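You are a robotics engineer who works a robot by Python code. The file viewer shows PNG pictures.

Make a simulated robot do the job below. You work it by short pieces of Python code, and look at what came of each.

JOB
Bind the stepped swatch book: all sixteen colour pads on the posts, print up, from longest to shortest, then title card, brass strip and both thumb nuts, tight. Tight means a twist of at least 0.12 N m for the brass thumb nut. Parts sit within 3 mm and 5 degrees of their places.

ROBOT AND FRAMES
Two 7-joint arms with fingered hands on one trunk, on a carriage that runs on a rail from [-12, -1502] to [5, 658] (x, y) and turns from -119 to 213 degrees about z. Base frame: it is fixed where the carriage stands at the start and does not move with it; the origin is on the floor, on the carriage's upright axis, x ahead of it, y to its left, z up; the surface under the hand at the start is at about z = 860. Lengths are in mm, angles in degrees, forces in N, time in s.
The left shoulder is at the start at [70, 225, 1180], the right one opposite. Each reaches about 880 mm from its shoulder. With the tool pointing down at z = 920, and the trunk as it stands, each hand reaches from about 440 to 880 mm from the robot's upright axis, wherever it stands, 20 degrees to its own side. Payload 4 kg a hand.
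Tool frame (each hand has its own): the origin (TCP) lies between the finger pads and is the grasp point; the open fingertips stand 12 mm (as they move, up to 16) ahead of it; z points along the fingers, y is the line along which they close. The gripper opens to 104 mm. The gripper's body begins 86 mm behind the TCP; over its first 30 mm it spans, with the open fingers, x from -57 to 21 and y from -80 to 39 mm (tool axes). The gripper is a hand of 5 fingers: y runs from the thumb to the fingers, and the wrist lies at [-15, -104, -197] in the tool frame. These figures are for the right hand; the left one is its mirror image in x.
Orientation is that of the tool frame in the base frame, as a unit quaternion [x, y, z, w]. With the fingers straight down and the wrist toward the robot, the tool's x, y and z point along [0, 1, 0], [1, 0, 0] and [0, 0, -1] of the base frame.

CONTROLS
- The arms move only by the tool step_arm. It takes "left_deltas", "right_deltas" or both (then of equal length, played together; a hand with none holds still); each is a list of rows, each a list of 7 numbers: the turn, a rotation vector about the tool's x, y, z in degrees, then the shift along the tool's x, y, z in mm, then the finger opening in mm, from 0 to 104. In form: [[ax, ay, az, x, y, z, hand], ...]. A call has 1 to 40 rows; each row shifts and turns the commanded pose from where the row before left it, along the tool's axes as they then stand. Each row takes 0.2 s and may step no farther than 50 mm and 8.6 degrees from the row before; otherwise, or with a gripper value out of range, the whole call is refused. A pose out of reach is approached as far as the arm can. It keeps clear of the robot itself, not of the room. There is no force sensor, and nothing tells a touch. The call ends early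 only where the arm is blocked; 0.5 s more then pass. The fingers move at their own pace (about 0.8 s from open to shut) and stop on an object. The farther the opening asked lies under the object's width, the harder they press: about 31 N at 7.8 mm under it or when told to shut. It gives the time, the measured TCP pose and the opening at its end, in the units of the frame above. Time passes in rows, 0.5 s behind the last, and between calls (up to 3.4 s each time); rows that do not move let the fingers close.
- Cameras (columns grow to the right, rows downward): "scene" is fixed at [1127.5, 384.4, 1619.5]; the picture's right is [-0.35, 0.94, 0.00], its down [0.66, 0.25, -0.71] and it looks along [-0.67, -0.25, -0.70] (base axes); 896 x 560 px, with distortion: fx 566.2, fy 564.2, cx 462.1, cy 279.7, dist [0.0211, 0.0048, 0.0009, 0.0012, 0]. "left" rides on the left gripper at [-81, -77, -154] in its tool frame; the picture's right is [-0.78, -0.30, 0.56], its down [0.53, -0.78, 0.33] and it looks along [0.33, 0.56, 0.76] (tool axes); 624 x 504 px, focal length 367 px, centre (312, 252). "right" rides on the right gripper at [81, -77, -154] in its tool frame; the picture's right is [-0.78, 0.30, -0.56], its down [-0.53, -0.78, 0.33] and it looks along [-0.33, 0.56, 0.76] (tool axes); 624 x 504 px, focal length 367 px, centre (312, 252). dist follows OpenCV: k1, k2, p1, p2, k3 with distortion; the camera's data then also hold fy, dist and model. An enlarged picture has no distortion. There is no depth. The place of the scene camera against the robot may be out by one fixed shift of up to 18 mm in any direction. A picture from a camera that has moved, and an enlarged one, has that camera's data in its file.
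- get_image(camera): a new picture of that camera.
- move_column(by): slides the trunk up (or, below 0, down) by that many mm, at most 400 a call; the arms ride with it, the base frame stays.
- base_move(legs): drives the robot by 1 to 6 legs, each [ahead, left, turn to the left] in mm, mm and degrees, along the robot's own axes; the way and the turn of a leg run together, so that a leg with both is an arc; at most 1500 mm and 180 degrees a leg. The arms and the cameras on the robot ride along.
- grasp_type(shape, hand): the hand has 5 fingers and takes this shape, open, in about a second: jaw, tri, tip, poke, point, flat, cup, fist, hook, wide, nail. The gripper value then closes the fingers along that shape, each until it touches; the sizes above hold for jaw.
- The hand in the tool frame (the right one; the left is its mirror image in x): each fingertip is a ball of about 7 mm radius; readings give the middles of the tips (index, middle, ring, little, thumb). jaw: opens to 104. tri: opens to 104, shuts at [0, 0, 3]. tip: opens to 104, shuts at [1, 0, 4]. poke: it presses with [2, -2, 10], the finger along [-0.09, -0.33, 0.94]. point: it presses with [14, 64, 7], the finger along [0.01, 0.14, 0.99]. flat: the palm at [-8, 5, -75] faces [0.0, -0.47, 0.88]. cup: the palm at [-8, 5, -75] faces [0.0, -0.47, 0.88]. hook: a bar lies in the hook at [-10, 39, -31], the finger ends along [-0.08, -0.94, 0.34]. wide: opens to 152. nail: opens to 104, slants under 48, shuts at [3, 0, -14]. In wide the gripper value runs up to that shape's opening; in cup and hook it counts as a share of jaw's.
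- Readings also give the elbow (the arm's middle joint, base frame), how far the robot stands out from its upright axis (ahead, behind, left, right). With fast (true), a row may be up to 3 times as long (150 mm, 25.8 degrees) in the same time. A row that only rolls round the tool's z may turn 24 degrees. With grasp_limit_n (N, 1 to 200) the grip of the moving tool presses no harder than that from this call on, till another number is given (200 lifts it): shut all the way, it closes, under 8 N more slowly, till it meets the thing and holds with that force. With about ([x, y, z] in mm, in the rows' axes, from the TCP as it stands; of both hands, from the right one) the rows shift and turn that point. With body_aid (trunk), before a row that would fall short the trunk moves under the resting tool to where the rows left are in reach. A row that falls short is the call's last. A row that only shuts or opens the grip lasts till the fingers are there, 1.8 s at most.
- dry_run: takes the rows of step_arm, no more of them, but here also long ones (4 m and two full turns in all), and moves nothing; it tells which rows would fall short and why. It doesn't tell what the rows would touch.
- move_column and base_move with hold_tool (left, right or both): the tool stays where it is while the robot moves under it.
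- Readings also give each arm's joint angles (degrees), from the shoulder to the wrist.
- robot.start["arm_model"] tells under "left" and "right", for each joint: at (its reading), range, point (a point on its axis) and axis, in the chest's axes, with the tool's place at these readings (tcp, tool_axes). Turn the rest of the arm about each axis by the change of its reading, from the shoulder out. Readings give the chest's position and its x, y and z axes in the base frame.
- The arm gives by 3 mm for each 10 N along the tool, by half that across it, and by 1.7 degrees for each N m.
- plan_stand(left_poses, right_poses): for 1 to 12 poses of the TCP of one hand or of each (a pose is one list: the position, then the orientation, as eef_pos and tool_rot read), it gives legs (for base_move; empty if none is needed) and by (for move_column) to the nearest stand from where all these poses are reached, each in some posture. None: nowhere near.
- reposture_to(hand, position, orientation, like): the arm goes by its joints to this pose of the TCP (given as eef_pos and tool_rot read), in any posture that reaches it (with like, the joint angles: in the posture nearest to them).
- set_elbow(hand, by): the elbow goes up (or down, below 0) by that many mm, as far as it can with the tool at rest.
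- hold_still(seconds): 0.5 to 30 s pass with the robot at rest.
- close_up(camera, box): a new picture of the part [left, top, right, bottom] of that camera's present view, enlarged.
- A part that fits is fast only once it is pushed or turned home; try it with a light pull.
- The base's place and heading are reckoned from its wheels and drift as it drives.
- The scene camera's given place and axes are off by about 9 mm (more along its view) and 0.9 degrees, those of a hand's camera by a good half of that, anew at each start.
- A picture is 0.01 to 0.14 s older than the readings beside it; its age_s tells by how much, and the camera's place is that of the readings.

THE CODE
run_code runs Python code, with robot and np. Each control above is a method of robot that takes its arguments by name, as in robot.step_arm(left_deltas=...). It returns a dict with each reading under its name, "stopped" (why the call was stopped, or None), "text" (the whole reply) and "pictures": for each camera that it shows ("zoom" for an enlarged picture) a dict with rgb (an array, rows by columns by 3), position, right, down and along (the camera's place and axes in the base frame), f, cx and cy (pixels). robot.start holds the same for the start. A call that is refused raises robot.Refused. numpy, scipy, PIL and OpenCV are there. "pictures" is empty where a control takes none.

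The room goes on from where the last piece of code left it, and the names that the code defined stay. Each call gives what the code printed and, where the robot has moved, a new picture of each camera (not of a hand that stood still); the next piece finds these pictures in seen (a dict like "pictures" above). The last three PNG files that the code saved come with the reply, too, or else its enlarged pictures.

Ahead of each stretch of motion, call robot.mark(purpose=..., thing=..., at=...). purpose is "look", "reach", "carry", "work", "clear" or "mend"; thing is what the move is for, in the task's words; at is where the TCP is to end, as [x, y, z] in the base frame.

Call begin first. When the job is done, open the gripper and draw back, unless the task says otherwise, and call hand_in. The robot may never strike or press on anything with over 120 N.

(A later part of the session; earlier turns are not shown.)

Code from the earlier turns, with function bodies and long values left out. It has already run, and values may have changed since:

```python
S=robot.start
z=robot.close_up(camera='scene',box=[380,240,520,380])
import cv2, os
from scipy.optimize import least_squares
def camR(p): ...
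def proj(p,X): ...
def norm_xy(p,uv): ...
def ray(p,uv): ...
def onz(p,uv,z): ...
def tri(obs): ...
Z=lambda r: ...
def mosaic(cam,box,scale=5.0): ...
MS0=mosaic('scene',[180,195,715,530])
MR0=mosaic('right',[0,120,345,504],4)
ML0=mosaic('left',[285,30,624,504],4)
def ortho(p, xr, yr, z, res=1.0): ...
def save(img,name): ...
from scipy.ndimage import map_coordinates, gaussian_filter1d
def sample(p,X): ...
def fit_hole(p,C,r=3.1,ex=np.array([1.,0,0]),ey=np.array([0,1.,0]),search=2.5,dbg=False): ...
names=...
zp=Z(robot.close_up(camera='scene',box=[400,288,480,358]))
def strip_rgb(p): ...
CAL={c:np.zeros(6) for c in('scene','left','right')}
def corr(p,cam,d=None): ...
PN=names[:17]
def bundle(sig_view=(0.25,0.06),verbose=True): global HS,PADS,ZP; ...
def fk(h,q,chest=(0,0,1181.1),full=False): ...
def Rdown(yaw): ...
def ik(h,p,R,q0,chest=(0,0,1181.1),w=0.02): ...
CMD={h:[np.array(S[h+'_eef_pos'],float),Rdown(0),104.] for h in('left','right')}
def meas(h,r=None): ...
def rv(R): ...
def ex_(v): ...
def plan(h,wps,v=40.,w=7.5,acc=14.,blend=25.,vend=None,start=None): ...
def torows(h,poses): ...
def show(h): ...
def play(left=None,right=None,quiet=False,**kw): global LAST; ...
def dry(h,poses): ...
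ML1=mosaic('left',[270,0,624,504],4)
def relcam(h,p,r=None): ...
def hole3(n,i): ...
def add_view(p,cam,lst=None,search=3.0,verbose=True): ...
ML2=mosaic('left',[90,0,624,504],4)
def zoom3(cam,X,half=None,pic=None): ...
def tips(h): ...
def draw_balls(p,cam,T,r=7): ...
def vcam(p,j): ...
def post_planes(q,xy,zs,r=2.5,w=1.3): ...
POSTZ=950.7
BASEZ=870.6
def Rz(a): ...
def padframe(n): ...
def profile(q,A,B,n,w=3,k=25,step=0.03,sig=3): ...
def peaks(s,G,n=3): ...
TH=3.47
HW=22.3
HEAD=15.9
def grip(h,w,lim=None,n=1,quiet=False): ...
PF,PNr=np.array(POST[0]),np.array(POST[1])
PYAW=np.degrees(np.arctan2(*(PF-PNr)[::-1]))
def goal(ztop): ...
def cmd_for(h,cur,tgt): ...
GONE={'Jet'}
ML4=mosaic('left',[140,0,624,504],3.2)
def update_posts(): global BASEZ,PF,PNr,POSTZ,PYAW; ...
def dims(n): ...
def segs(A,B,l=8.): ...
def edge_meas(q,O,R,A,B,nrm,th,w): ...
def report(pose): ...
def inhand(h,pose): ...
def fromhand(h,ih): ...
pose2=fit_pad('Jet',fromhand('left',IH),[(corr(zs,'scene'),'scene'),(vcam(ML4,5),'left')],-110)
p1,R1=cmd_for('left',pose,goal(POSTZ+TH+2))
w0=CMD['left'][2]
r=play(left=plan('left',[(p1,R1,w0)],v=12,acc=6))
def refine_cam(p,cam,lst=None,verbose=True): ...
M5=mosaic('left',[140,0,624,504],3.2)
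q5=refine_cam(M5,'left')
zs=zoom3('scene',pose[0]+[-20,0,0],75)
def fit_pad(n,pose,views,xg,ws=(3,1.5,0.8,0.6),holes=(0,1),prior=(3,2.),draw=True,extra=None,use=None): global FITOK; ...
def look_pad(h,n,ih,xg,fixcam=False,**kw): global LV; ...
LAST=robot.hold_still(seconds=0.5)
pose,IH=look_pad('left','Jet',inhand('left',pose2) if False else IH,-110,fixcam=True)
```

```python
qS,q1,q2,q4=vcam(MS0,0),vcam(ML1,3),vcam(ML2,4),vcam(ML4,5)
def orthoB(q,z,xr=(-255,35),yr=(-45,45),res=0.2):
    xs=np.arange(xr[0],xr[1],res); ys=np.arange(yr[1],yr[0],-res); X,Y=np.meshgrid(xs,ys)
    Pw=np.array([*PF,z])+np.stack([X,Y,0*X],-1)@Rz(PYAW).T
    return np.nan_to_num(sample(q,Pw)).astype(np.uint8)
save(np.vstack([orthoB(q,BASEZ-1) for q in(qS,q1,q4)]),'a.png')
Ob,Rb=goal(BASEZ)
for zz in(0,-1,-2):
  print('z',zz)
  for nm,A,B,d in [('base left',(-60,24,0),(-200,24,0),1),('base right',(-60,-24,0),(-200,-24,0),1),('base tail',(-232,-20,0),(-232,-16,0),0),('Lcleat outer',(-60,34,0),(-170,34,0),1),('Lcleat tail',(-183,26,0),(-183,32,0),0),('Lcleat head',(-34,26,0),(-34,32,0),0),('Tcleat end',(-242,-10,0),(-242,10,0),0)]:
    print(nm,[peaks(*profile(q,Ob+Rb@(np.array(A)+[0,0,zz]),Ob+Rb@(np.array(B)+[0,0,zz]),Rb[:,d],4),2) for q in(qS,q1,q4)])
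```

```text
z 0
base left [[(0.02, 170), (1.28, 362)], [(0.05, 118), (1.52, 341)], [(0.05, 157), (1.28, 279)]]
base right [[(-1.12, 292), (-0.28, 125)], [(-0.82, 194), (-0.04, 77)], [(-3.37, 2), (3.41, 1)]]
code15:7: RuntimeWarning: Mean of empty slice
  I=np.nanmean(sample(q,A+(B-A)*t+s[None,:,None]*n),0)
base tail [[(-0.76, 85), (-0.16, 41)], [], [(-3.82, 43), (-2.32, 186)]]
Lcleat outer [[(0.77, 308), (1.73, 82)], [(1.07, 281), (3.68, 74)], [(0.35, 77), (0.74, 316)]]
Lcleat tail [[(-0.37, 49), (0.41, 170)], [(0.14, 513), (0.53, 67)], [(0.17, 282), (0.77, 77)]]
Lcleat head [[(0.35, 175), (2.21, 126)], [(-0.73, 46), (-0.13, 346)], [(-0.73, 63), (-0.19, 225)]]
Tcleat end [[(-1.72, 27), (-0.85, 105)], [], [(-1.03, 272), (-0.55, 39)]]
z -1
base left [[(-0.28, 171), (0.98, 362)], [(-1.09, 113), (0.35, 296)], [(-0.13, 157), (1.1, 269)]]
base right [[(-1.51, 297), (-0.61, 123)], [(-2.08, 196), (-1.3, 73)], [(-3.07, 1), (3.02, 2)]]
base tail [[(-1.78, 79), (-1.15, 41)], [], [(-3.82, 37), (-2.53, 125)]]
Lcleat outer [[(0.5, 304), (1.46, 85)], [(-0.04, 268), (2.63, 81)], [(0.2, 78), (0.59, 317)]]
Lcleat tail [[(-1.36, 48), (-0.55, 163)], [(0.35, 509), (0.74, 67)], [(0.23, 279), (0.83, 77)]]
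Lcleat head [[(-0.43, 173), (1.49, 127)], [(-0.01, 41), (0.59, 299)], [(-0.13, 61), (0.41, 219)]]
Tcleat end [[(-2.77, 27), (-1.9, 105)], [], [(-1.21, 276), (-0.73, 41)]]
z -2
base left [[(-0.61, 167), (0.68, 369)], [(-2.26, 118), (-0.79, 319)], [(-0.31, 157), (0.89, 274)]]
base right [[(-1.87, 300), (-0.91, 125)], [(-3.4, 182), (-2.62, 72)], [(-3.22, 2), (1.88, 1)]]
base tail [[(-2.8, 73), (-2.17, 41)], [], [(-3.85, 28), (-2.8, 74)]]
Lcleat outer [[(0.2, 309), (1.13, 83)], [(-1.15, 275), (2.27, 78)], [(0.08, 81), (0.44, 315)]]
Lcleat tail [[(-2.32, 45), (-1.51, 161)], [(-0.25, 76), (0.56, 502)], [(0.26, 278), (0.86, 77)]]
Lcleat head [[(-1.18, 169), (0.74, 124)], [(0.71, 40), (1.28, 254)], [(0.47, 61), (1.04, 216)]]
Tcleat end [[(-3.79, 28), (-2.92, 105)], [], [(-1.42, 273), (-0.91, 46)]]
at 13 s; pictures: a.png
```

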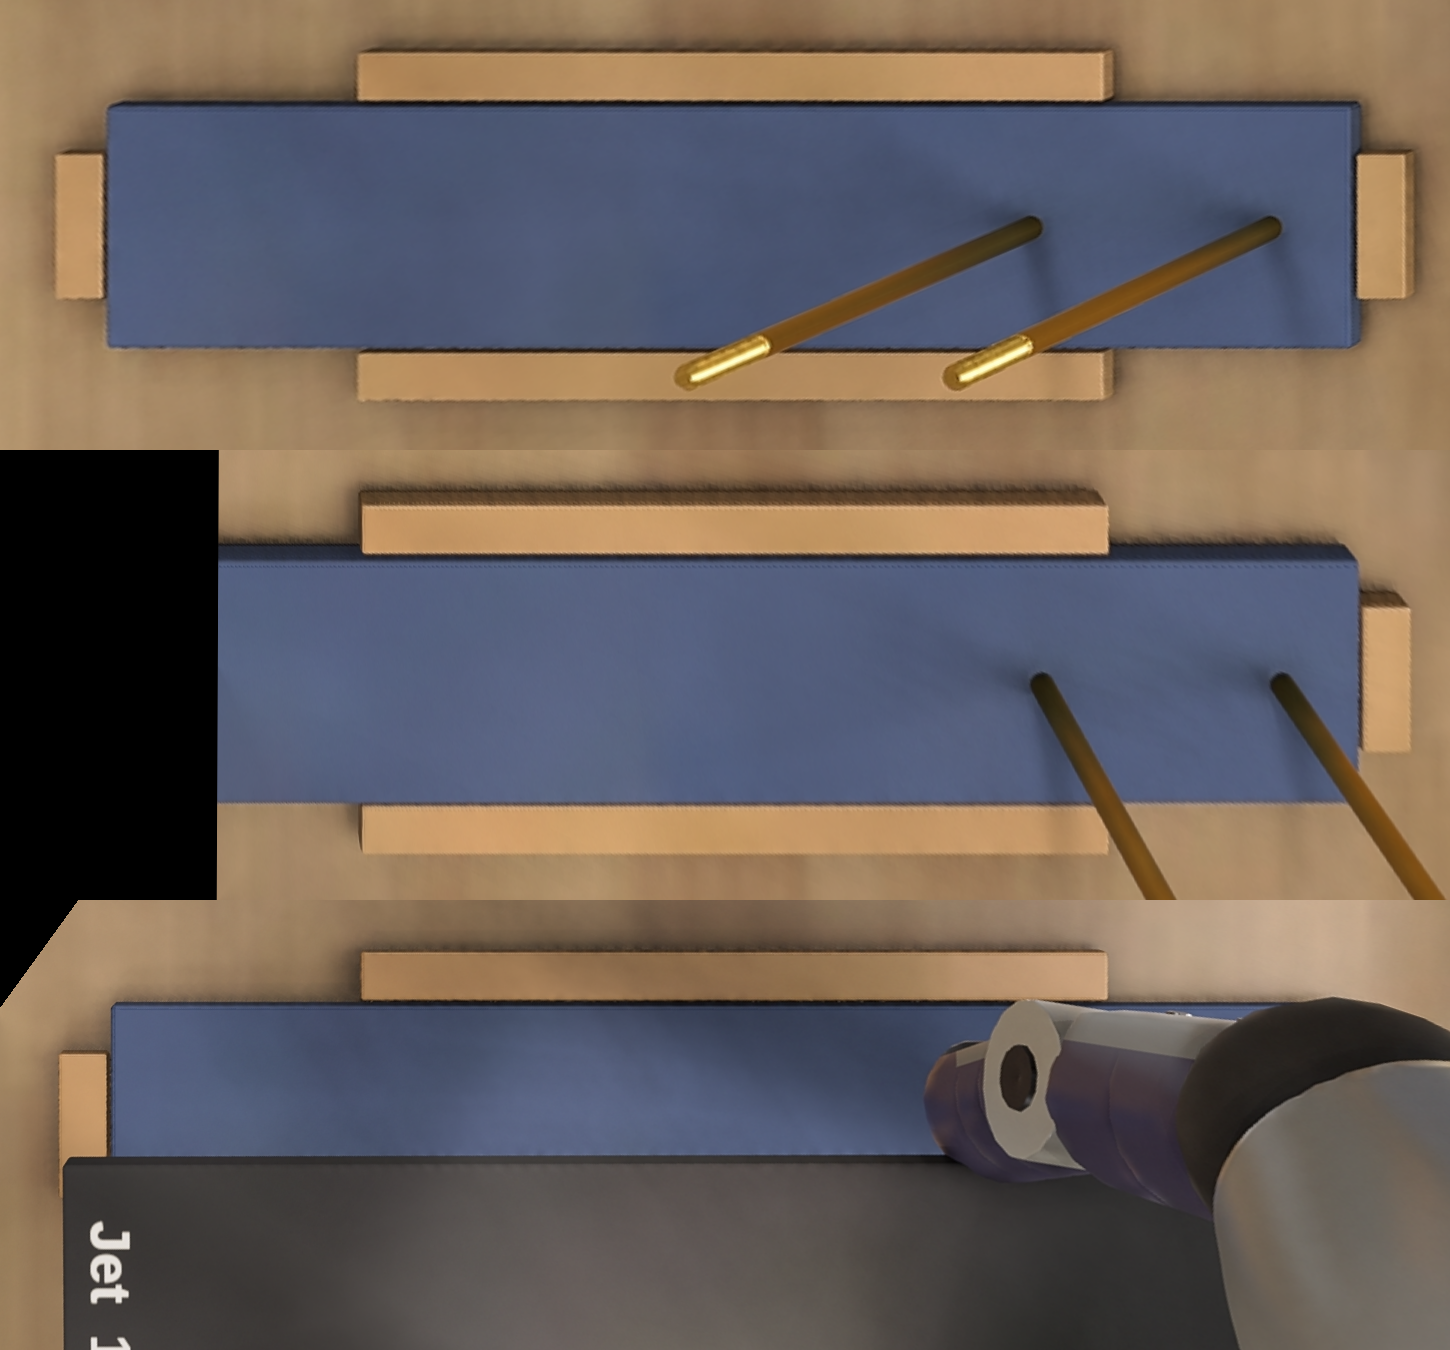

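```python
CLE={'left':[((-40,34.72,0),(-178,34.72,0),1,20),((-182.8,26.5,0),(-182.8,33.3,0),0,7),((-34.15,26.5,0),(-34.15,33.3,0),0,7),((-243.0,-12,0),(-243.0,13,0),0,6)],
     'right':[((-40,-34.72,0),(-178,-34.72,0),1,20),((-182.8,-26.5,0),(-182.8,-33.3,0),0,7),((-34.15,-26.5,0),(-34.15,-33.3,0),0,7),((-243.0,-13,0),(-243.0,12,0),0,6)]}
def line_meas(q,a,b,w):
    m=(a+b)/2; n=np.cross(b-a,m-q['position']); n/=np.linalg.norm(n)
    uv=proj(q,[a,b]); H,W=q['rgb'].shape[:2]
    if (uv<12).any() or (uv[:,0]>W-12).any() or (uv[:,1]>H-12).any(): return None
    s,G=profile(q,a,b,n,w+.5,14,0.04,4); G[abs(s)>w]=0
    if not np.isfinite(G).all() or G.max()<60: return None
    X=m+n*s[G.argmax()]; return proj(q,[a+X-m,b+X-m])
def refine_cam(p,cam,verbose=True,sig=(0.9,0.15),cleats=True):
    q=corr(p,cam); obs=[]; H,W=p['rgb'].shape[:2]; pp=strip_rgb(p)
    for n in [n for n in PN if n not in GONE]:
        for i in(0,1):
            X=hole3(n,i)
            if (X-q['position'])@q['along']<50: continue
            uv=proj(q,X)[0]
            if not(25<uv[0]<W-25 and 25<uv[1]<H-25): continue
            try:o=fit_hole(q,X,r=3.17,search=3.5)
            except Exception: continue
            if o['rms']<0.08 and o['inl']>0.75 and abs(o['r']-3.15)<0.2: obs.append((X,o['uv']))
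    Ob,Rb=goal(BASEZ); e=np.zeros(6)
    for w in(None,2.5,0.8):
        Ls=[]
        if w and cleats:
            qq=corr(p,cam,CAL[cam]+e)
            for A,B,d,l in CLE[cam]:
                for a,b in segs(A,B,l):
                    a,b=Ob+Rb@a,Ob+Rb@b; m=line_meas(qq,a,b,w)
                    if m is not None: Ls.append(((a+b)/2,m,d))
        def f(e):
            qq=corr(pp,cam,CAL[cam]+e); r=[]
            for X,uv in obs: r+=list((proj(qq,X)[0]-uv)/qq['f']*np.linalg.norm(X-qq['position'])/0.06)
            for X,m,d in Ls:
                t=m[1]-m[0]; t/=np.linalg.norm(t); u=proj(qq,X)[0]-m[0]; r.append((t[0]*u[1]-t[1]*u[0])/qq['f']*np.linalg.norm(X-qq['position'])/0.1)
            return np.r_[r,e[:3]/sig[0],e[3:]/sig[1]]
        s=least_squares(f,e,loss='soft_l1',f_scale=2); s=least_squares(f,s.x,loss='cauchy',f_scale=3); e=s.x
    r=s.fun[:-6]; lr=r[2*len(obs):]*0.1
    if verbose: print('cam fix (base)',e[:3]@camR(pp),'rot',e[3:],'holes',len(obs),round(float(np.median(abs(r[:2*len(obs)])))*0.06,3) if obs else None,'cleat edges',len(Ls),'good',int((abs(lr)<0.25).sum()),'across',int(sum(abs(a)<0.25 and l[2]==0 for a,l in zip(lr,Ls))))
    return corr(p,cam,CAL[cam]+e)
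def cam_rel(q,pose): R=camR(q); return R@(pose[0]-q['position']),R@pose[1]
def cam_abs(q,rel): R=camR(q); return q['position']+R.T@rel[0],R.T@rel[1]
REL=cam_rel(q4,pose2)
M5=mosaic('left',[140,0,624,504],3.2); q5=refine_cam(M5,'left'); refine_cam(ML4,'left')
zs=zoom3('scene',pose2[0]+[-20,0,-18],75)
pose=fit_pad('Jet',cam_abs(q5,REL),[(corr(zs,'scene'),'scene'),(q5,'left')],-110); report(pose)
# true tool pose from the located camera
def tool_from_cam(q,h):
    sg=-1 if h=='left' else 1
    d=CAL[h]; Rn=ex_(d[3:]).T@camR(q); pn=q['position']-d[:3]@Rn   # nominal camera
    Rt=Rn.T@MOUNT[h][1]; return pn-Rt@MOUNT[h][0],Rt
mm=[relcam('left',ML0,S),relcam('left',M5)]
print(mm, relcam('right',MR0,S))
```

```text
cam fix (base) [-0.88  1.59  0.26] rot [-0.01 -0.15 -0.12] holes 9 0.013 cleat edges 12 good 12 across 6
cam fix (base) [0.15 0.01 0.19] rot [-0.07 -0.07  0.  ] holes 9 0.012 cleat edges 12 good 11 across 5
fit Jet OK {'scene': (25, 25, 0.02), 'left': (32, 32, 0.03)} holes [0.05, 0.02] moved [ 0.2  -1.98 -3.79] [ 0.4   1.83 -0.94]
far hole off [ 0.61 -0.63] near hole off [ 0.65 -0.14] underside over tips -0.6 0.8 roll,pitch,yaw [ 0.06  1.58 -0.59]
[(array([ -80.88,  -76.02, -152.61]), array([[-0.78, -0.29,  0.56],
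       [ 0.53, -0.78,  0.34],
       [ 0.33,  0.56,  0.76]])), (array([ -79.74,  -74.53, -153.42]), array([[-0.78, -0.29,  0.56],
       [ 0.53, -0.78,  0.33],
       [ 0.33,  0.55,  0.76]]))] (array([  80.89,  -76.21, -151.91]), array([[-0.78,  0.29, -0.56],
       [-0.53, -0.78,  0.33],
       [-0.33,  0.56,  0.76]]))
at 13 s; pictures: fit.png
```

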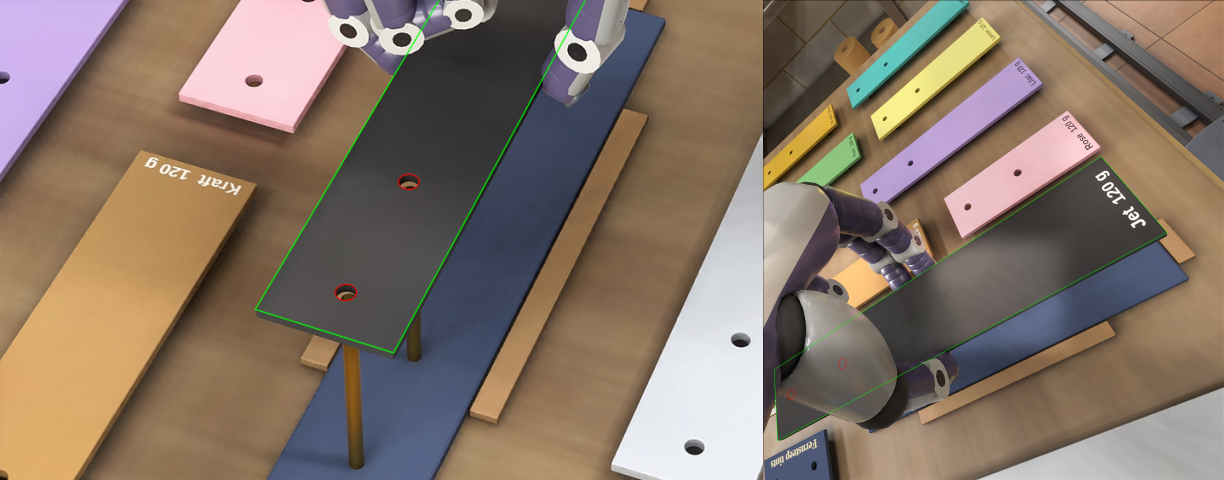

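```python
print('true cam move',q5['position']-q4['position'],rv(camR(q5).T@camR(q4)))
def look_pad(h,n,rel,xg,**kw):
    box=[140,0,624,504] if h=='left' else [0,0,484,504]
    mh=mosaic(h,box,2.6); q=refine_cam(mh,h); pose=cam_abs(q,rel); O,R=pose
    zs=zoom3('scene',O+R@np.array([-20,0,0]),75)
    global LV; LV=[(corr(zs,'scene'),'scene'),(q,h)]
    pose=fit_pad(n,pose,LV,xg,**kw); report(pose)
    p,Rc,_=CMD[h]; print('cam in commanded tool frame',Rc.T@(q['position']-p))
    return pose,cam_rel(q,pose)
def settle(pl,n=1): return pl+[pl[-1]]*n
REL=cam_rel(q5,pose); p,Rc,_=CMD['left']; print('cam in commanded tool frame',Rc.T@(q5['position']-p))
pa,Ra=cmd_for('left',pose,goal(POSTZ+TH-0.8)); w0=CMD['left'][2]
robot.mark(purpose='carry',thing='Jet colour pad',at=[float(pa[0]),float(pa[1]),878.])
r=play(left=settle([(pa,Ra,w0)]+[(pa-[0,0,d],Ra,w0) for d in(2,5,8)])); print(r['left_fingertips'])
pose,REL=look_pad('left','Jet',REL,-110,holes=())
zz=zoom3('scene',pose[0]+[-24,0,0],45)
```

```text
true cam move [  0.97   0.31 -17.39] [-0.71  0.33  0.02]
cam in commanded tool frame [ -84.3   -72.93 -151.1 ]
left pos [488.2 142.  948.3] err [-0.05  0.06  0.66] rot err [-0.27 -0.02  0.19] w 38.8 q [ 45.  38. -34. 106.  86. -91. -41.] chest z 1178.1
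[[-9.2, 25.7, 3.4], [7.8, 27.5, 3.9], [25.8, -4.0, -66.2], [36.7, -6.3, -70.9], [1.5, -27.5, 3.2]]
cam fix (base) [0.3  1.   1.09] rot [ 0.02 -0.09 -0.06] holes 6 0.015 cleat edges 12 good 12 across 6
fit Jet OK {'scene': (25, 25, 0.03), 'left': (32, 32, 0.01)} holes [] moved [ 0.01 -0.11  0.47] [ 0.24 -0.12 -0.09]
far hole off [ 0.82 -0.38] near hole off [ 0.83 -0.26] underside over tips -7.9 -8.0 roll,pitch,yaw [ 0.35 -0.13 -0.14]
cam in commanded tool frame [ -83.43  -72.54 -151.63]
at 14 s; pictures: scene, left, fit.png
```

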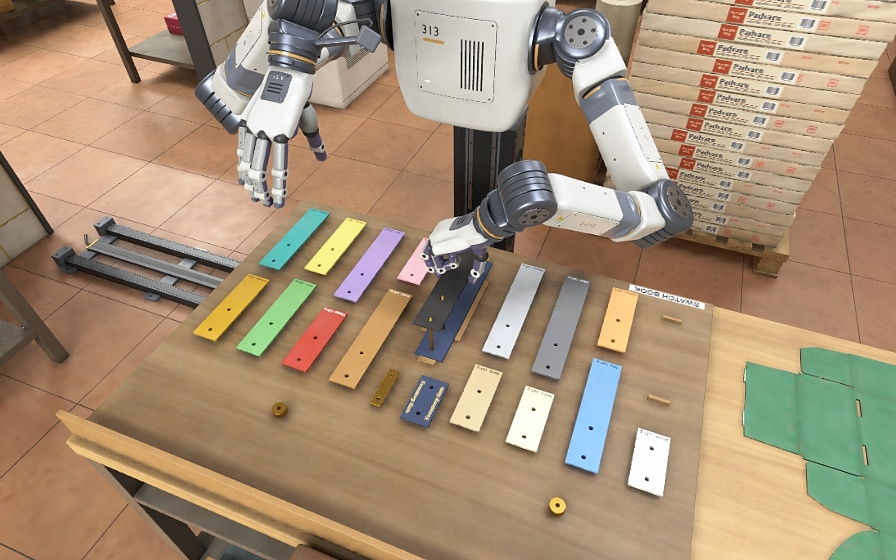

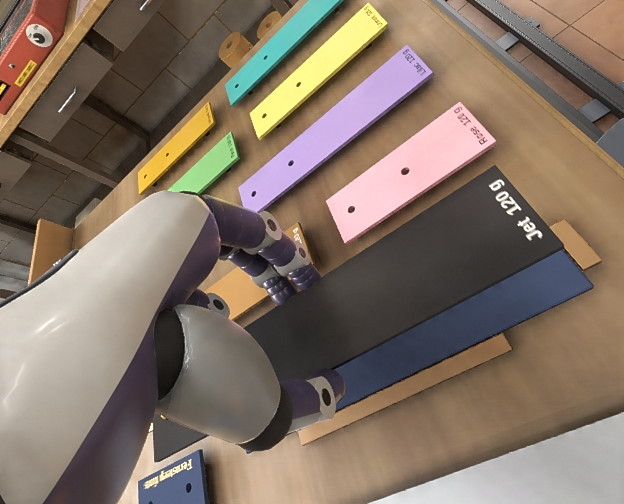

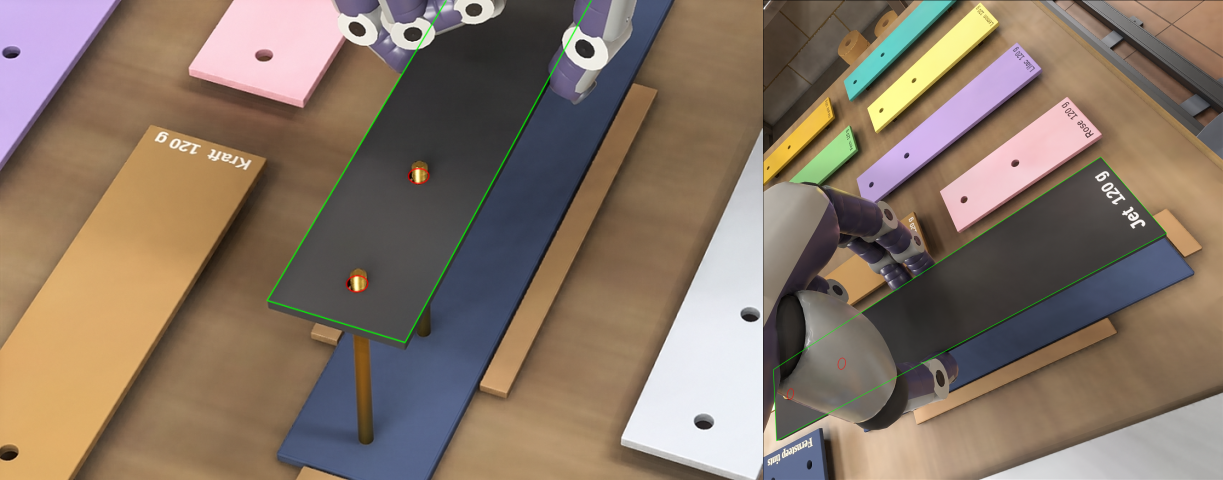

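```python
save(zz['rgb'],'holes.png')
pa,Ra=cmd_for('left',pose,goal(BASEZ+7.2+TH)); pa[:2]=0.6*pa[:2]+0.4*CMD['left'][0][:2]; print(pa)
robot.mark(purpose='carry',thing='Jet colour pad',at=list(map(float,pa)))
r=play(left=settle(plan('left',[(pa,Ra,w0)],v=14,acc=6))); print(r['left_fingertips'])
pose,REL=look_pad('left','Jet',REL,-110,holes=())
```

```text
[487.76 142.01 883.  ]
left pos [486.1 140.9 884.4] err [-1.66 -1.11  1.4 ] rot err [ 0.2  -0.15  0.05] w 38.7 q [ 39.  38. -36. 104.  82. -86. -47.] chest z 1178.1
[[-9.6, 27.4, 3.7], [7.8, 27.5, 3.9], [25.8, -4.0, -66.2], [36.7, -6.3, -70.9], [0.4, -28.0, 3.5]]
cam fix (base) [-0.41  1.06  2.24] rot [ 0.05 -0.05 -0.04] holes 4 0.021 cleat edges 10 good 10 across 6
fit Jet OK {'scene': (24, 20, 0.02), 'left': (32, 30, 0.04)} holes [] moved [3.3  2.49 2.3 ] [5.36 0.39 1.11]
far hole off [2.7  1.59] near hole off [2.71 0.81] underside over tips -69.3 -69.2 roll,pitch,yaw [5.75 0.22 0.93]
cam in commanded tool frame [ -84.61  -71.22 -152.68]
at 16 s; pictures: scene, left, holes.png, fit.png
```

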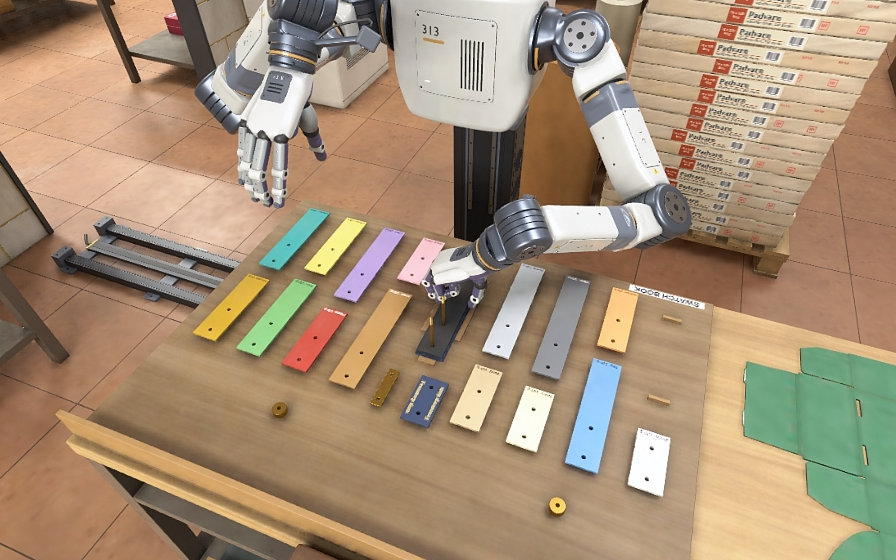

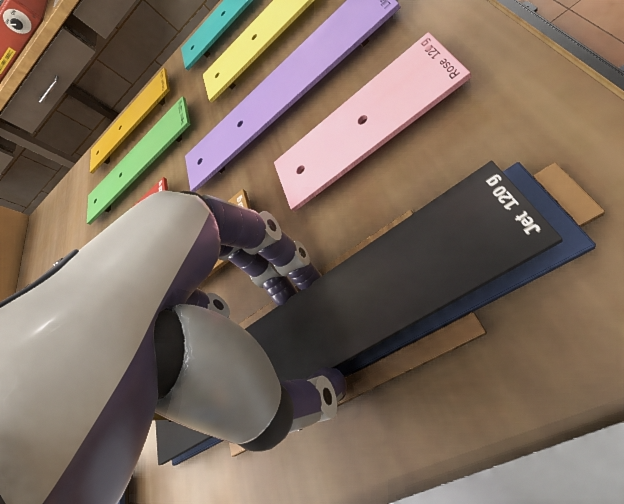

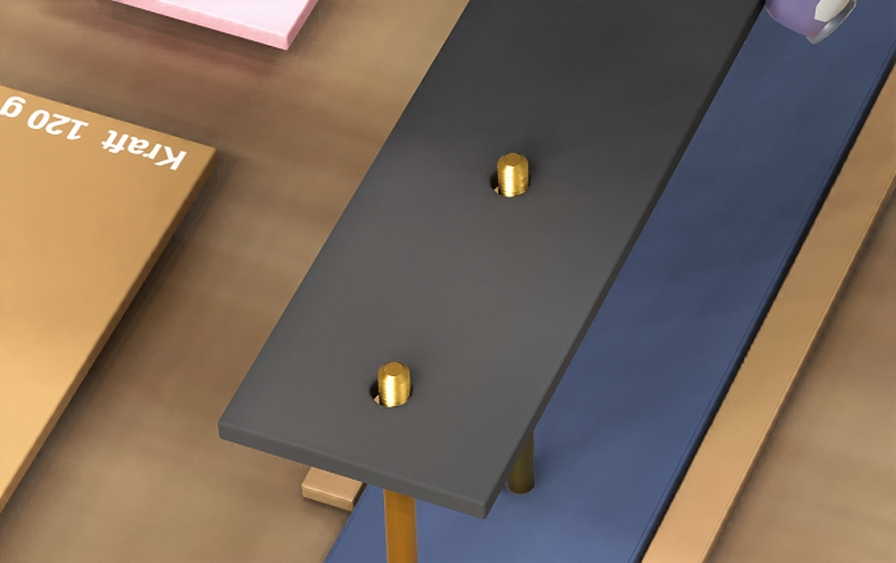

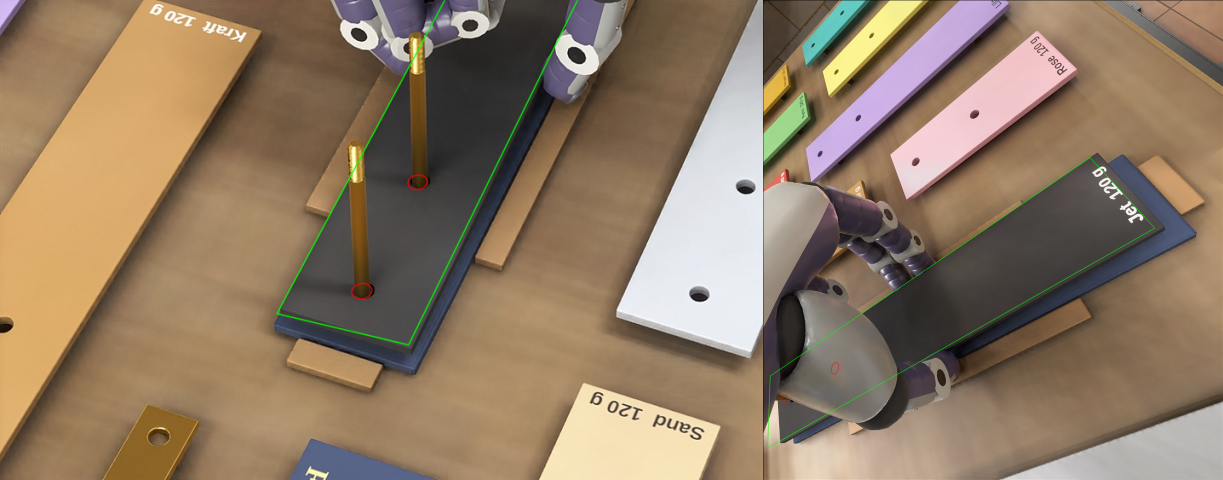

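```python
def toolR(h,yaw): return Rdown((-90 if h=='left' else 90)+yaw)
GOFF={'left':np.array([0.3,0.3,0.6]),'right':np.array([0.,0,0.6])}
def grasp_pose(h,n,xg):
    O,R=padframe(n); g=O+R@np.array([xg,0,0]); g[2]=ZP-TH/2+3.4
    return g+GOFF[h],toolR(h,PADS[n][2])
def release(h,n,w=58):
    robot.mark(purpose='clear',thing=lab(n),at=[float(a) for a in CMD[h][0]+[0,0,35]])
    grip(h,w,quiet=True)
def lab(n): return {'title':'title card','strip':'brass strip'}.get(n,n+' colour pad')
def reach_path(h,n,xg,zc=None):
    g,R=grasp_pose(h,n,xg); p0,R0,w0=CMD[h]; zc=zc or max(p0[2]+32,g[2]+42)
    return plan(h,[([p0[0],p0[1],zc],R0,60),([g[0],g[1],g[2]+42],R,60),(g,R,60,20)],v=40,acc=12,blend=22),g
def pick(h,n,xg,zc=None,lim=15):
    pl,g=reach_path(h,n,xg,zc)
    robot.mark(purpose='reach',thing=lab(n),at=list(map(float,g)))
    r=play(**{h:settle(pl)})
    if r['stopped']: return False
    e=meas(h)[0]-g
    if np.abs(e).max()>3.2: print('off target',e); return False
    grip(h,34,lim); print(LAST[h+'_fingertips']); GONE.add(n); return True
# what Jet's grip taught: pad pose in the commanded tool frame, at the grip point
XG={'Jet':-110}
release('left','Jet')
XG['Slate']=-111
pick('left','Slate',XG['Slate'])
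zz=zoom3('scene',[500,143,875],80)
```

```text
left pos [459.3 328.  880.9] err [ 0.1  -0.91 -0.1 ] rot err [-0.23 -0.23  0.02] w 59.3 q [ 26.  58. -21.  98.  98. -89. -69.] chest z 1178.1
left pos [459.3 328.1 880.7] err [ 0.1  -0.81 -0.3 ] rot err [-0.23 -0.23  0.02] w 40.6 q [ 26.  58. -21.  97.  98. -89. -69.] chest z 1178.1
[[-8.8, 28.1, 3.8], [8.9, 26.9, 2.8], [24.4, -7.6, -59.9], [36.4, -8.2, -65.3], [0.5, -26.6, 3.1]]
at 21 s; pictures: scene, left, 233_zoom.png
```

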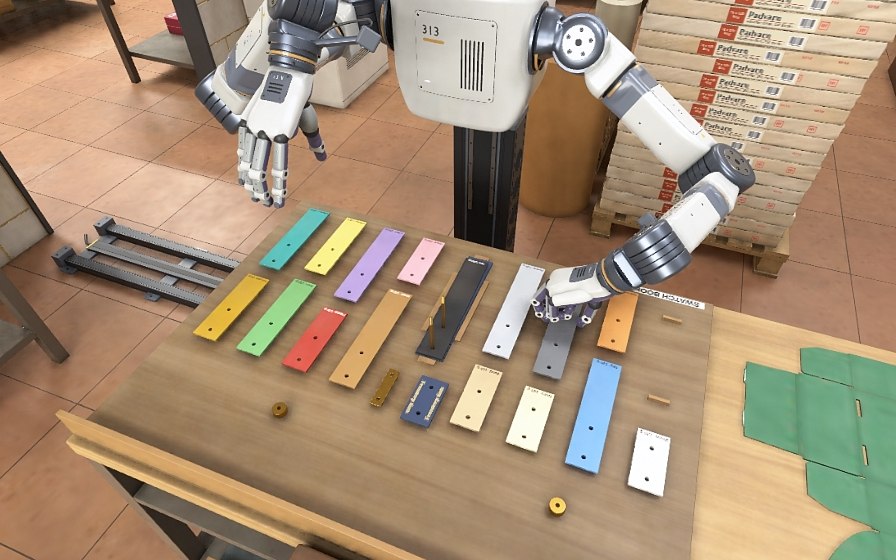

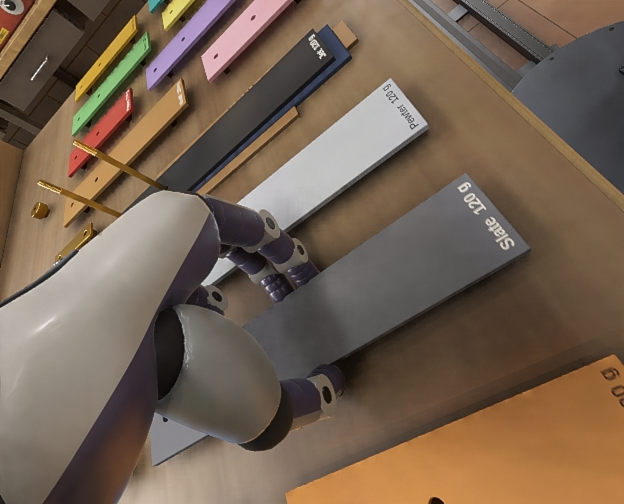

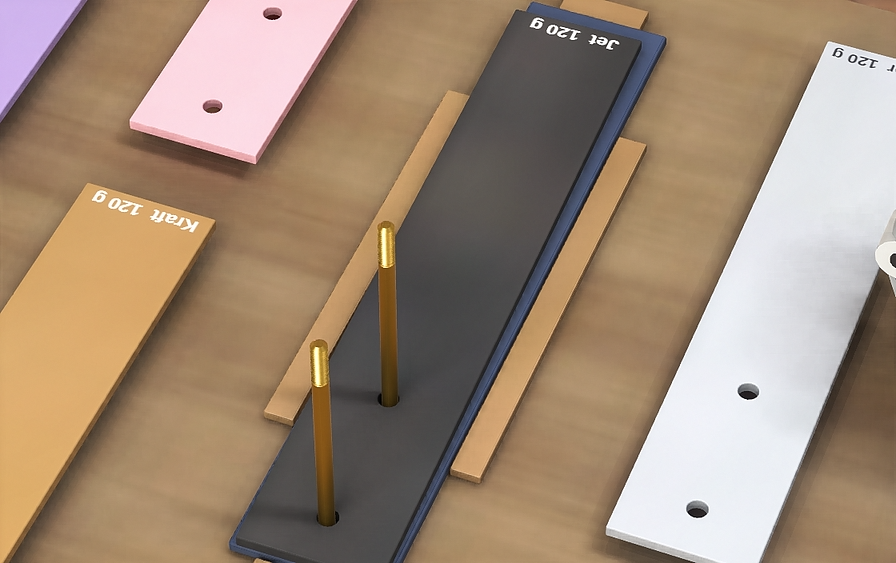

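```python
def check_posts(z0=None,zs=None):
    zs=zs or zoom3('scene',[*(PF+PNr)/2,925],75); q=corr(zs,'scene'); out=[]
    for P in(PF,PNr):
        pp=post_planes(q,P,np.arange(z0 or 905,930,4.)); out.append(round(float(np.median([n@(X-np.r_[P,X[2]]) for n,X,w in pp])),2))
    o=fit_hole(q,[*PF,POSTZ],r=1.45,search=1.5); o2=fit_hole(q,[*PNr,POSTZ],r=1.45,search=1.5)
    print('posts sideways',out,'tips',o['C'][:2]-PF,round(o['r'],2),o2['C'][:2]-PNr,round(o2['r'],2))
def seat(n,k,zs=None):
    """top pad against its place, from the scene camera, taken as lying flat at its level"""
    O,R=goal(BASEZ+TH*(k+1)); D=dims(n); tl=D['tail']
    zs=zs or zoom3('scene',O+R@np.array([tl/2,0,0]),85); q=corr(zs,'scene'); Xp=lambda *a:O+R@np.array(a)
    print(n,'tail',peaks(*profile(q,Xp(tl,-15,0),Xp(tl,15,0),R[:,0],4),2),'head',peaks(*profile(q,Xp(HEAD,-15,0),Xp(HEAD,15,0),R[:,0],4),3))
    print('  right edge at tail',peaks(*profile(q,Xp(tl+10,-HW,0),Xp(tl+30,-HW,0),R[:,1],6),3),'at head',peaks(*profile(q,Xp(12,-HW,0),Xp(-8,-HW,0),R[:,1],4),3))
    return zs
check_posts(zs=zz); seat('Jet',0,zz)
BIAS={'left':[np.array([0,2.2,0.]),np.array([0.3,0,0.])],'right':[np.array([0,-2.2,0.]),np.array([-0.3,0,0.])]}  # pad's shift at the grip point and its turn, once held
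def held_guess(h,n,xg):
    O,R=padframe(n); G=O+R@np.array([xg,0,0])+BIAS[h][0]; R2=ex_(BIAS[h][1])@R; return G-R2@np.array([xg,0,0]),R2
def in_cmd(h,pose): p,R,_=CMD[h]; return R.T@(pose[0]-p),R.T@pose[1]
def from_cmd(h,ih): p,R,_=CMD[h]; return p+R@ih[0],R@ih[1]
def carry(h,n,xg,clear=9.,zlift=None):
    cur=held_guess(h,n,xg); ih=in_cmd(h,cur); p1,R1=cmd_for(h,cur,goal(POSTZ+dims(n)['th']+clear)); p0,R0,w=CMD[h]
    top=p1+[0,0,20]; d=np.r_[(p0-p1)[:2],0]; L=np.linalg.norm(d)
    # rise first, be at full height well before the posts
    wps=[(p0+[0,0,max(40,(top[2]-p0[2])*min(1,110/L))],R0,w)]
    if L>130: wps.append((top+d/L*75,R1,w))
    wps+=[(top,R1,w),(p1,R1,w,12)]
    robot.mark(purpose='carry',thing=lab(n),at=[float(p1[0]),float(p1[1]),float(BASEZ+TH*names.index(n)+7)])
    play(**{h:settle(plan(h,wps,v=40,acc=12,blend=16))}); return from_cmd(h,ih)
def look_pad(h,n,pose0,xg,**kw):
    box=[140,0,624,504] if h=='left' else [0,0,484,504]
    mh=mosaic(h,box,2.6); q=refine_cam(mh,h); O,R=pose0
    zs=zoom3('scene',O+R@np.array([-20,0,0]),75)
    global LV; LV=[(corr(zs,'scene'),'scene'),(q,h)]
    pose=fit_pad(n,pose0,LV,xg,**kw)
    if not FITOK:
        for dz,dp in((0,1.5),(1.5,0),(-1.5,0),(0,-1.5),(0,3)):
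            G=O+R@np.array([xg,0,0])+[0,0,dz]; R2=ex_([0,dp,0])@R
            pose=fit_pad(n,(G-R2@np.array([xg,0,0]),R2),LV,xg,**kw)
            if FITOK: break
    report(pose)
    p,Rc,_=CMD[h]; print('cam in cmd frame',Rc.T@(q['position']-p),' grip point',pose[0]+pose[1]@np.array([xg,0,-TH/2])-p)
    return pose
g0=carry('left','Slate',XG['Slate']); pose=look_pad('left','Slate',g0,XG['Slate'])
```

```text
posts sideways [0.5, 0.48] tips [1.77 1.55] 1.68 [1.68 1.31] 1.53
Jet tail [(1.37, 262), (2.3, 161)] head [(1.13, 123), (1.79, 83), (3.44, 251)]
  right edge at tail [(-5.49, 21), (-3.57, 128), (-3.03, 25)] at head [(-0.76, 40), (-0.37, 184), (0.56, 25)]
left pos [488.5 142.6 964.7] err [ 1.08  0.25 -0.44] rot err [-0.04 -0.11  0.01] w 40.3 q [ 48.  38. -34. 105.  88. -93. -40.] chest z 1178.1
cam fix (base) [-0.57  1.54  1.07] rot [ 0.02 -0.12  0.01] holes 7 0.013 cleat edges 12 good 12 across 6
fit Slate OK {'scene': (25, 25, 0.02), 'left': (29, 29, 0.03)} holes [0.03, 0.0] moved [ 0.83 -0.15 -3.  ] [-0.84  1.9   0.03]
far hole off [ 0.83 -0.15] near hole off [ 0.87 -0.16] underside over tips 6.0 7.6 roll,pitch,yaw [-0.84  1.9   0.03]
cam in cmd frame [ -83.13  -72.96 -151.3 ]  grip point [ 0.53  1.68 -3.34]
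at 24 s; pictures: scene, left, fit.png
```

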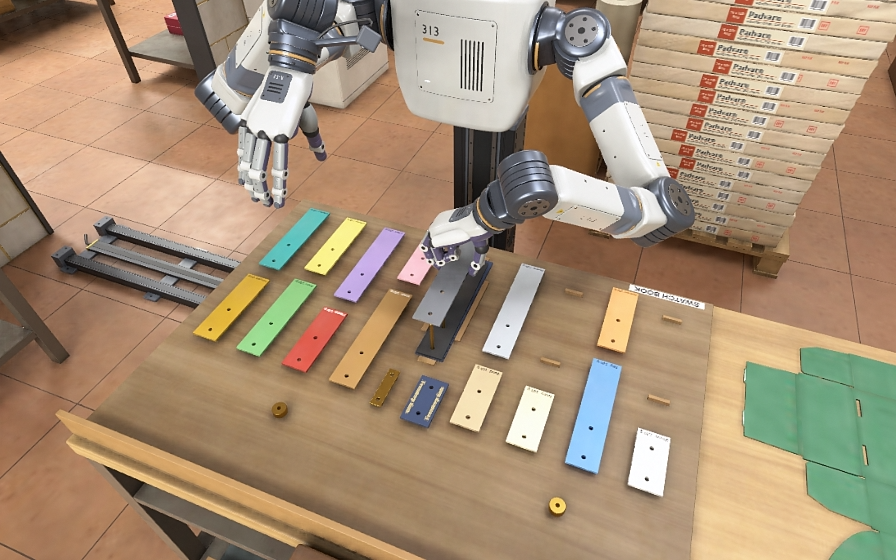

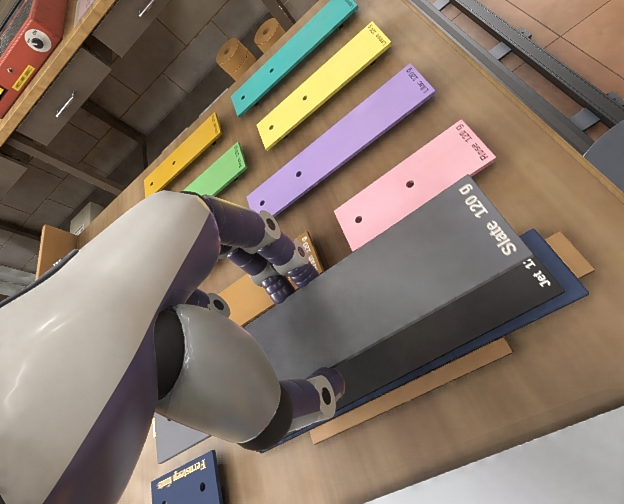

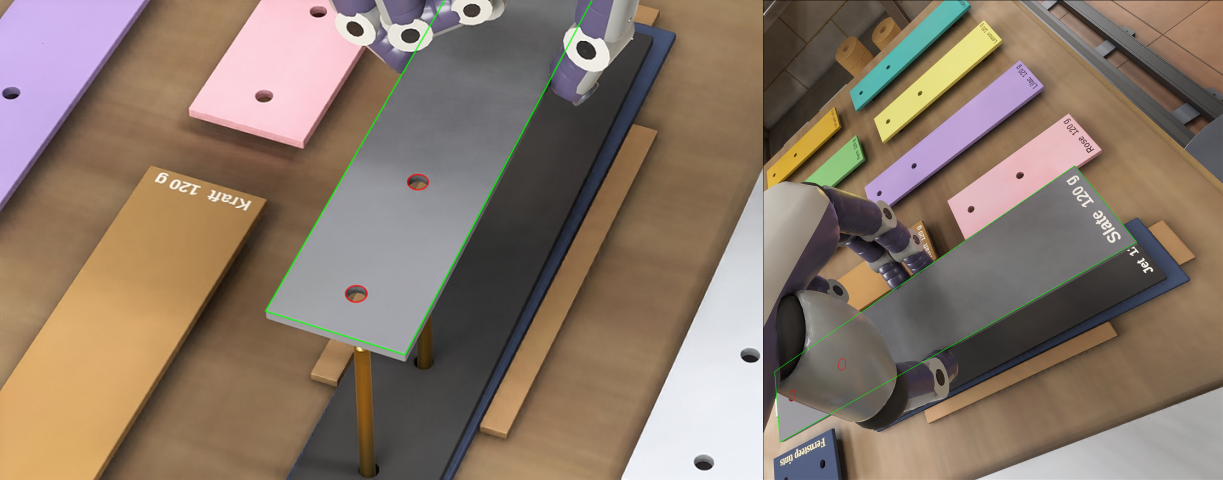

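```python
PF0,PN0=PF.copy(),PNr.copy(); PYAW0=PYAW
def post_sig(q,P):
    X=np.r_[P,0.]; d=np.r_[(X-q['position'])[:2],0]; d/=np.linalg.norm(d); n=np.cross(d,[0,0,1])
    pp=post_planes(q,P,np.r_[np.arange(POSTZ-24,POSTZ-19,1.),np.arange(POSTZ-14,POSTZ-4,1.5)],w=1.8) 
    lat=np.median([n@(Y-X) for _,Y,w in pp]); X=X+n*lat
    zs=np.arange(POSTZ-28,POSTZ+1.5,0.05); s=np.linspace(-1.5,1.5,21)
    I=sample(q,X+zs[:,None,None]*np.array([0,0,1.])+s[None,:,None]*n).mean(1)
    return X,d,zs,I
REFP=[post_sig(corr(zp,'scene'),P) for P in(PF0,PN0)]
def find_posts(zs_=None,set_=True):
    global PF,PNr,PYAW
    zs_=zs_ or zoom3('scene',[*(PF+PNr)/2,935],50); q=corr(zs_,'scene'); out=[]
    for P,P0,(Xr,dr,zr,Ir) in zip((PF,PNr),(PF0,PN0),REFP):
        X,d,zs,I=post_sig(q,P); g=lambda I:gaussian_filter1d(I/I.mean(),6,axis=0,order=1)
        a,b=g(Ir),g(I); ks=np.arange(-70,71); m=slice(75,-5)
        sc=[(a*np.roll(b,-k,0))[75:-40].sum() for k in ks]; k=ks[int(np.argmax(sc))]
        Y=X+[0,0,POSTZ-12+k*0.05]; v=Y-q['position']; Y=q['position']+v*(POSTZ-12-q['position'][2])/v[2]
        out.append(Y[:2]-Xr[:2]+P0); cc=max(sc)/np.sqrt((a[75:-40]**2).sum()*(np.roll(b,-k,0)[75:-40]**2).sum()); print('post shift',out[-1]-P0,'match',round(float(cc),2),end='; ')
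    yaw=np.degrees(np.arctan2(*(out[0]-out[1])[::-1])); print('gap',round(np.linalg.norm(out[0]-out[1]),2),'yaw',round(yaw,2))
    if set_: 
        PYAW=yaw; m=(out[0]+out[1])/2; u=Rz(yaw)[:2,0]; PF,PNr=m+u*HS/2,m-u*HS/2
    return out
find_posts(z,False); find_posts(zz)
JIG=(np.array([*PF0,BASEZ]),Rz(PYAW0))
src_fix=True
def refine_cam(p,cam,verbose=True,sig=(1.1,0.15),cleats=True):
    q=corr(p,cam); obs=[]; H,W=p['rgb'].shape[:2]; pp=strip_rgb(p)
    for n in [n for n in PN if n not in GONE]:
        for i in(0,1):
            X=hole3(n,i)
            if (X-q['position'])@q['along']<50: continue
            uv=proj(q,X)[0]
            if not(25<uv[0]<W-25 and 25<uv[1]<H-25): continue
            try:o=fit_hole(q,X,r=3.17,search=3.5)
            except Exception: continue
            if o['rms']<0.08 and o['inl']>0.75 and abs(o['r']-3.15)<0.2: obs.append((X,o['uv']))
    Ob,Rb=JIG; e=np.zeros(6)
    for w in(None,2.5,0.8):
        Ls=[]
        if w and cleats:
            qq=corr(p,cam,CAL[cam]+e)
            for A,B,d,l in CLE[cam]:
                for a,b in segs(A,B,l):
                    a,b=Ob+Rb@a,Ob+Rb@b; m=line_meas(qq,a,b,w)
                    if m is not None: Ls.append(((a+b)/2,m,d))
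        def f(e):
            qq=corr(pp,cam,CAL[cam]+e); r=[]
            for X,uv in obs: r+=list((proj(qq,X)[0]-uv)/qq['f']*np.linalg.norm(X-qq['position'])/0.06)
            for X,m,d in Ls:
                t=m[1]-m[0]; t/=np.linalg.norm(t); u=proj(qq,X)[0]-m[0]; r.append((t[0]*u[1]-t[1]*u[0])/qq['f']*np.linalg.norm(X-qq['position'])/0.1)
            return np.r_[r,e[:3]/sig[0],e[3:]/sig[1]]
        s=least_squares(f,e,loss='soft_l1',f_scale=2); s=least_squares(f,s.x,loss='cauchy',f_scale=3); e=s.x
    r=s.fun[:-6]; lr=r[2*len(obs):]*0.1
    if verbose: print('cam fix (base)',e[:3]@camR(pp),'rot',e[3:],'holes',len(obs),round(float(np.median(abs(r[:2*len(obs)])))*0.06,3) if obs else None,'cleat edges',len(Ls),'good',int((abs(lr)<0.25).sum()),'across',int(sum(abs(a)<0.25 and l[2]==0 for a,l in zip(lr,Ls))))
    return corr(p,cam,CAL[cam]+e)
report(pose); seat('Jet',0,zz);
```

```text
Traceback (most recent call last):
  File "code30", line 24, in <module>
    find_posts(z,False); find_posts(zz)
    ~~~~~~~~~~^^^^^^^^^
  File "code30", line 13, in find_posts
    zs_=zs_ or zoom3('scene',[*(PF+PNr)/2,935],50); q=corr(zs_,'scene'); out=[]
                                                      ~~~~^^^^^^^^^^^^^
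  File "code6", line 10, in corr
    R=camR(p); q=dict(p); q['position']=np.array(p['position'])+d[:3]@R
  File "code3", line 7, in camR
    M=np.array([p['right'],p['down'],p['along']],float)  # rows
                ~^^^^^^^^^
KeyError: 'right'
at 24 s; pictures: none, as the robot has not moved
```

```python
find_posts(MS0,False); find_posts(zz)
JIG=(np.array([*PF0,BASEZ]),Rz(PYAW0))
def refine_cam(p,cam,verbose=True,sig=(1.1,0.15),cleats=True):
    q=corr(p,cam); obs=[]; H,W=p['rgb'].shape[:2]; pp=strip_rgb(p)
    for n in [n for n in PN if n not in GONE]:
        for i in(0,1):
            X=hole3(n,i)
            if (X-q['position'])@q['along']<50: continue
            uv=proj(q,X)[0]
            if not(25<uv[0]<W-25 and 25<uv[1]<H-25): continue
            try:o=fit_hole(q,X,r=3.17,search=3.5)
            except Exception: continue
            if o['rms']<0.08 and o['inl']>0.75 and abs(o['r']-3.15)<0.2: obs.append((X,o['uv']))
    Ob,Rb=JIG; e=np.zeros(6)
    for w in(None,2.5,0.8):
        Ls=[]
        if w and cleats:
            qq=corr(p,cam,CAL[cam]+e)
            for A,B,d,l in CLE[cam]:
                for a,b in segs(A,B,l):
                    a,b=Ob+Rb@a,Ob+Rb@b; m=line_meas(qq,a,b,w)
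                    if m is not None: Ls.append(((a+b)/2,m,d))
        def f(e):
            qq=corr(pp,cam,CAL[cam]+e); r=[]
            for X,uv in obs: r+=list((proj(qq,X)[0]-uv)/qq['f']*np.linalg.norm(X-qq['position'])/0.06)
            for X,m,d in Ls:
                t=m[1]-m[0]; t/=np.linalg.norm(t); u=proj(qq,X)[0]-m[0]; r.append((t[0]*u[1]-t[1]*u[0])/qq['f']*np.linalg.norm(X-qq['position'])/0.1)
            return np.r_[r,e[:3]/sig[0],e[3:]/sig[1]]
        s=least_squares(f,e,loss='soft_l1',f_scale=2); s=least_squares(f,s.x,loss='cauchy',f_scale=3); e=s.x
    r=s.fun[:-6]; lr=r[2*len(obs):]*0.1
    if verbose: print('cam fix (base)',e[:3]@camR(pp),'rot',e[3:],'holes',len(obs),round(float(np.median(abs(r[:2*len(obs)])))*0.06,3) if obs else None,'cleat edges',len(Ls),'good',int((abs(lr)<0.25).sum()),'across',int(sum(abs(a)<0.25 and l[2]==0 for a,l in zip(lr,Ls))))
    return corr(p,cam,CAL[cam]+e)
report(pose); seat('Jet',0,zz);
```

```text
post shift [-0.06 -0.28] match 0.94; post shift [-0.12 -0.2 ] match 0.84; gap 47.83 yaw -0.57
post shift [-0.65  0.07] match 0.93; post shift [-0.6  -0.02] match 0.89; gap 47.71 yaw -0.36
far hole off [ 1.46 -0.22] near hole off [ 1.49 -0.15] underside over tips 6.0 7.6 roll,pitch,yaw [-0.84  1.9  -0.07]
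Jet tail [(2.0, 253), (2.84, 128)] head [(1.76, 123), (2.42, 80), (3.86, 95)]
  right edge at tail [(-5.22, 22), (-3.3, 128), (-2.73, 25)] at head [(-0.82, 43), (-0.43, 193), (0.5, 25)]
at 24 s; pictures: none, as the robot has not moved
```

```python
def vert_view(p,P,z0,z1,hw=8,res=0.08):
    q=corr(p,'scene'); X=np.r_[P,0.]; d=np.r_[(X-q['position'])[:2],0]; d/=np.linalg.norm(d); n=np.cross(d,[0,0,1])
    zs=np.arange(z1,z0,-res); s=np.arange(-hw,hw,res)
    im=np.nan_to_num(sample(q,X+zs[:,None,None]*np.array([0,0,1.])+s[None,:,None]*n)).astype(np.uint8)
    return im
znow=zoom3('scene',[585,143,880],60)
ims=[vert_view(p,PF0,925,958) for p in(zp,MS0,zz)]+[vert_view(p,PF0,855,888) for p in(zp,zz,znow)]
im=np.hstack(ims); im[::50,:]=(im[::50,:]*0.5+np.array([0,127,0])).astype(np.uint8); im[:,100::200]=(0,255,0)
def plan_view(p,z,xr=(-10,32),yr=(-30,30),res=0.1):
    q=corr(p,'scene'); xs=np.arange(xr[0],xr[1],res); ys=np.arange(yr[0],yr[1],res); Y,X=np.meshgrid(ys,xs)
    return np.nan_to_num(sample(q,np.array([*PF0,z])+np.stack([X,Y,0*X],-1)@Rz(PYAW0).T)).astype(np.uint8)
save(im,'a.png'); im2=np.hstack([plan_view(p,BASEZ) for p in(zp,MS0,znow)]); im2[::50,:]=(im2[::50,:]*0.5+np.array([0,127,0])).astype(np.uint8); save(im2,'b.png')
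print(strip_rgb(zp),strip_rgb(zz),strip_rgb(znow))
```

```text
{'position': array([1127.5,  384.4, 1619.5]), 'right': array([-0.35,  0.94,  0.  ]), 'down': array([ 0.66,  0.25, -0.71]), 'along': array([-0.67, -0.25, -0.7 ]), 'f': 4541.4, 'cx': 625.3, 'cy': -67.0, 'age_s': 0.139} {'position': array([1127.5,  384.4, 1619.5]), 'right': array([-0.35,  0.94,  0.  ]), 'down': array([ 0.66,  0.25, -0.71]), 'along': array([-0.67, -0.25, -0.7 ]), 'f': 3171.4, 'cx': 493.4, 'cy': 133.8, 'age_s': 0.131, 'cam': 'scene'} {'position': array([1127.5,  384.4, 1619.5]), 'right': array([-0.35,  0.94,  0.  ]), 'down': array([ 0.66,  0.25, -0.71]), 'along': array([-0.67, -0.25, -0.7 ]), 'f': 4227.8, 'cx': 650.5, 'cy': -173.9, 'age_s': 0.133, 'cam': 'scene'}
at 24 s; pictures: a.png, b.png
```

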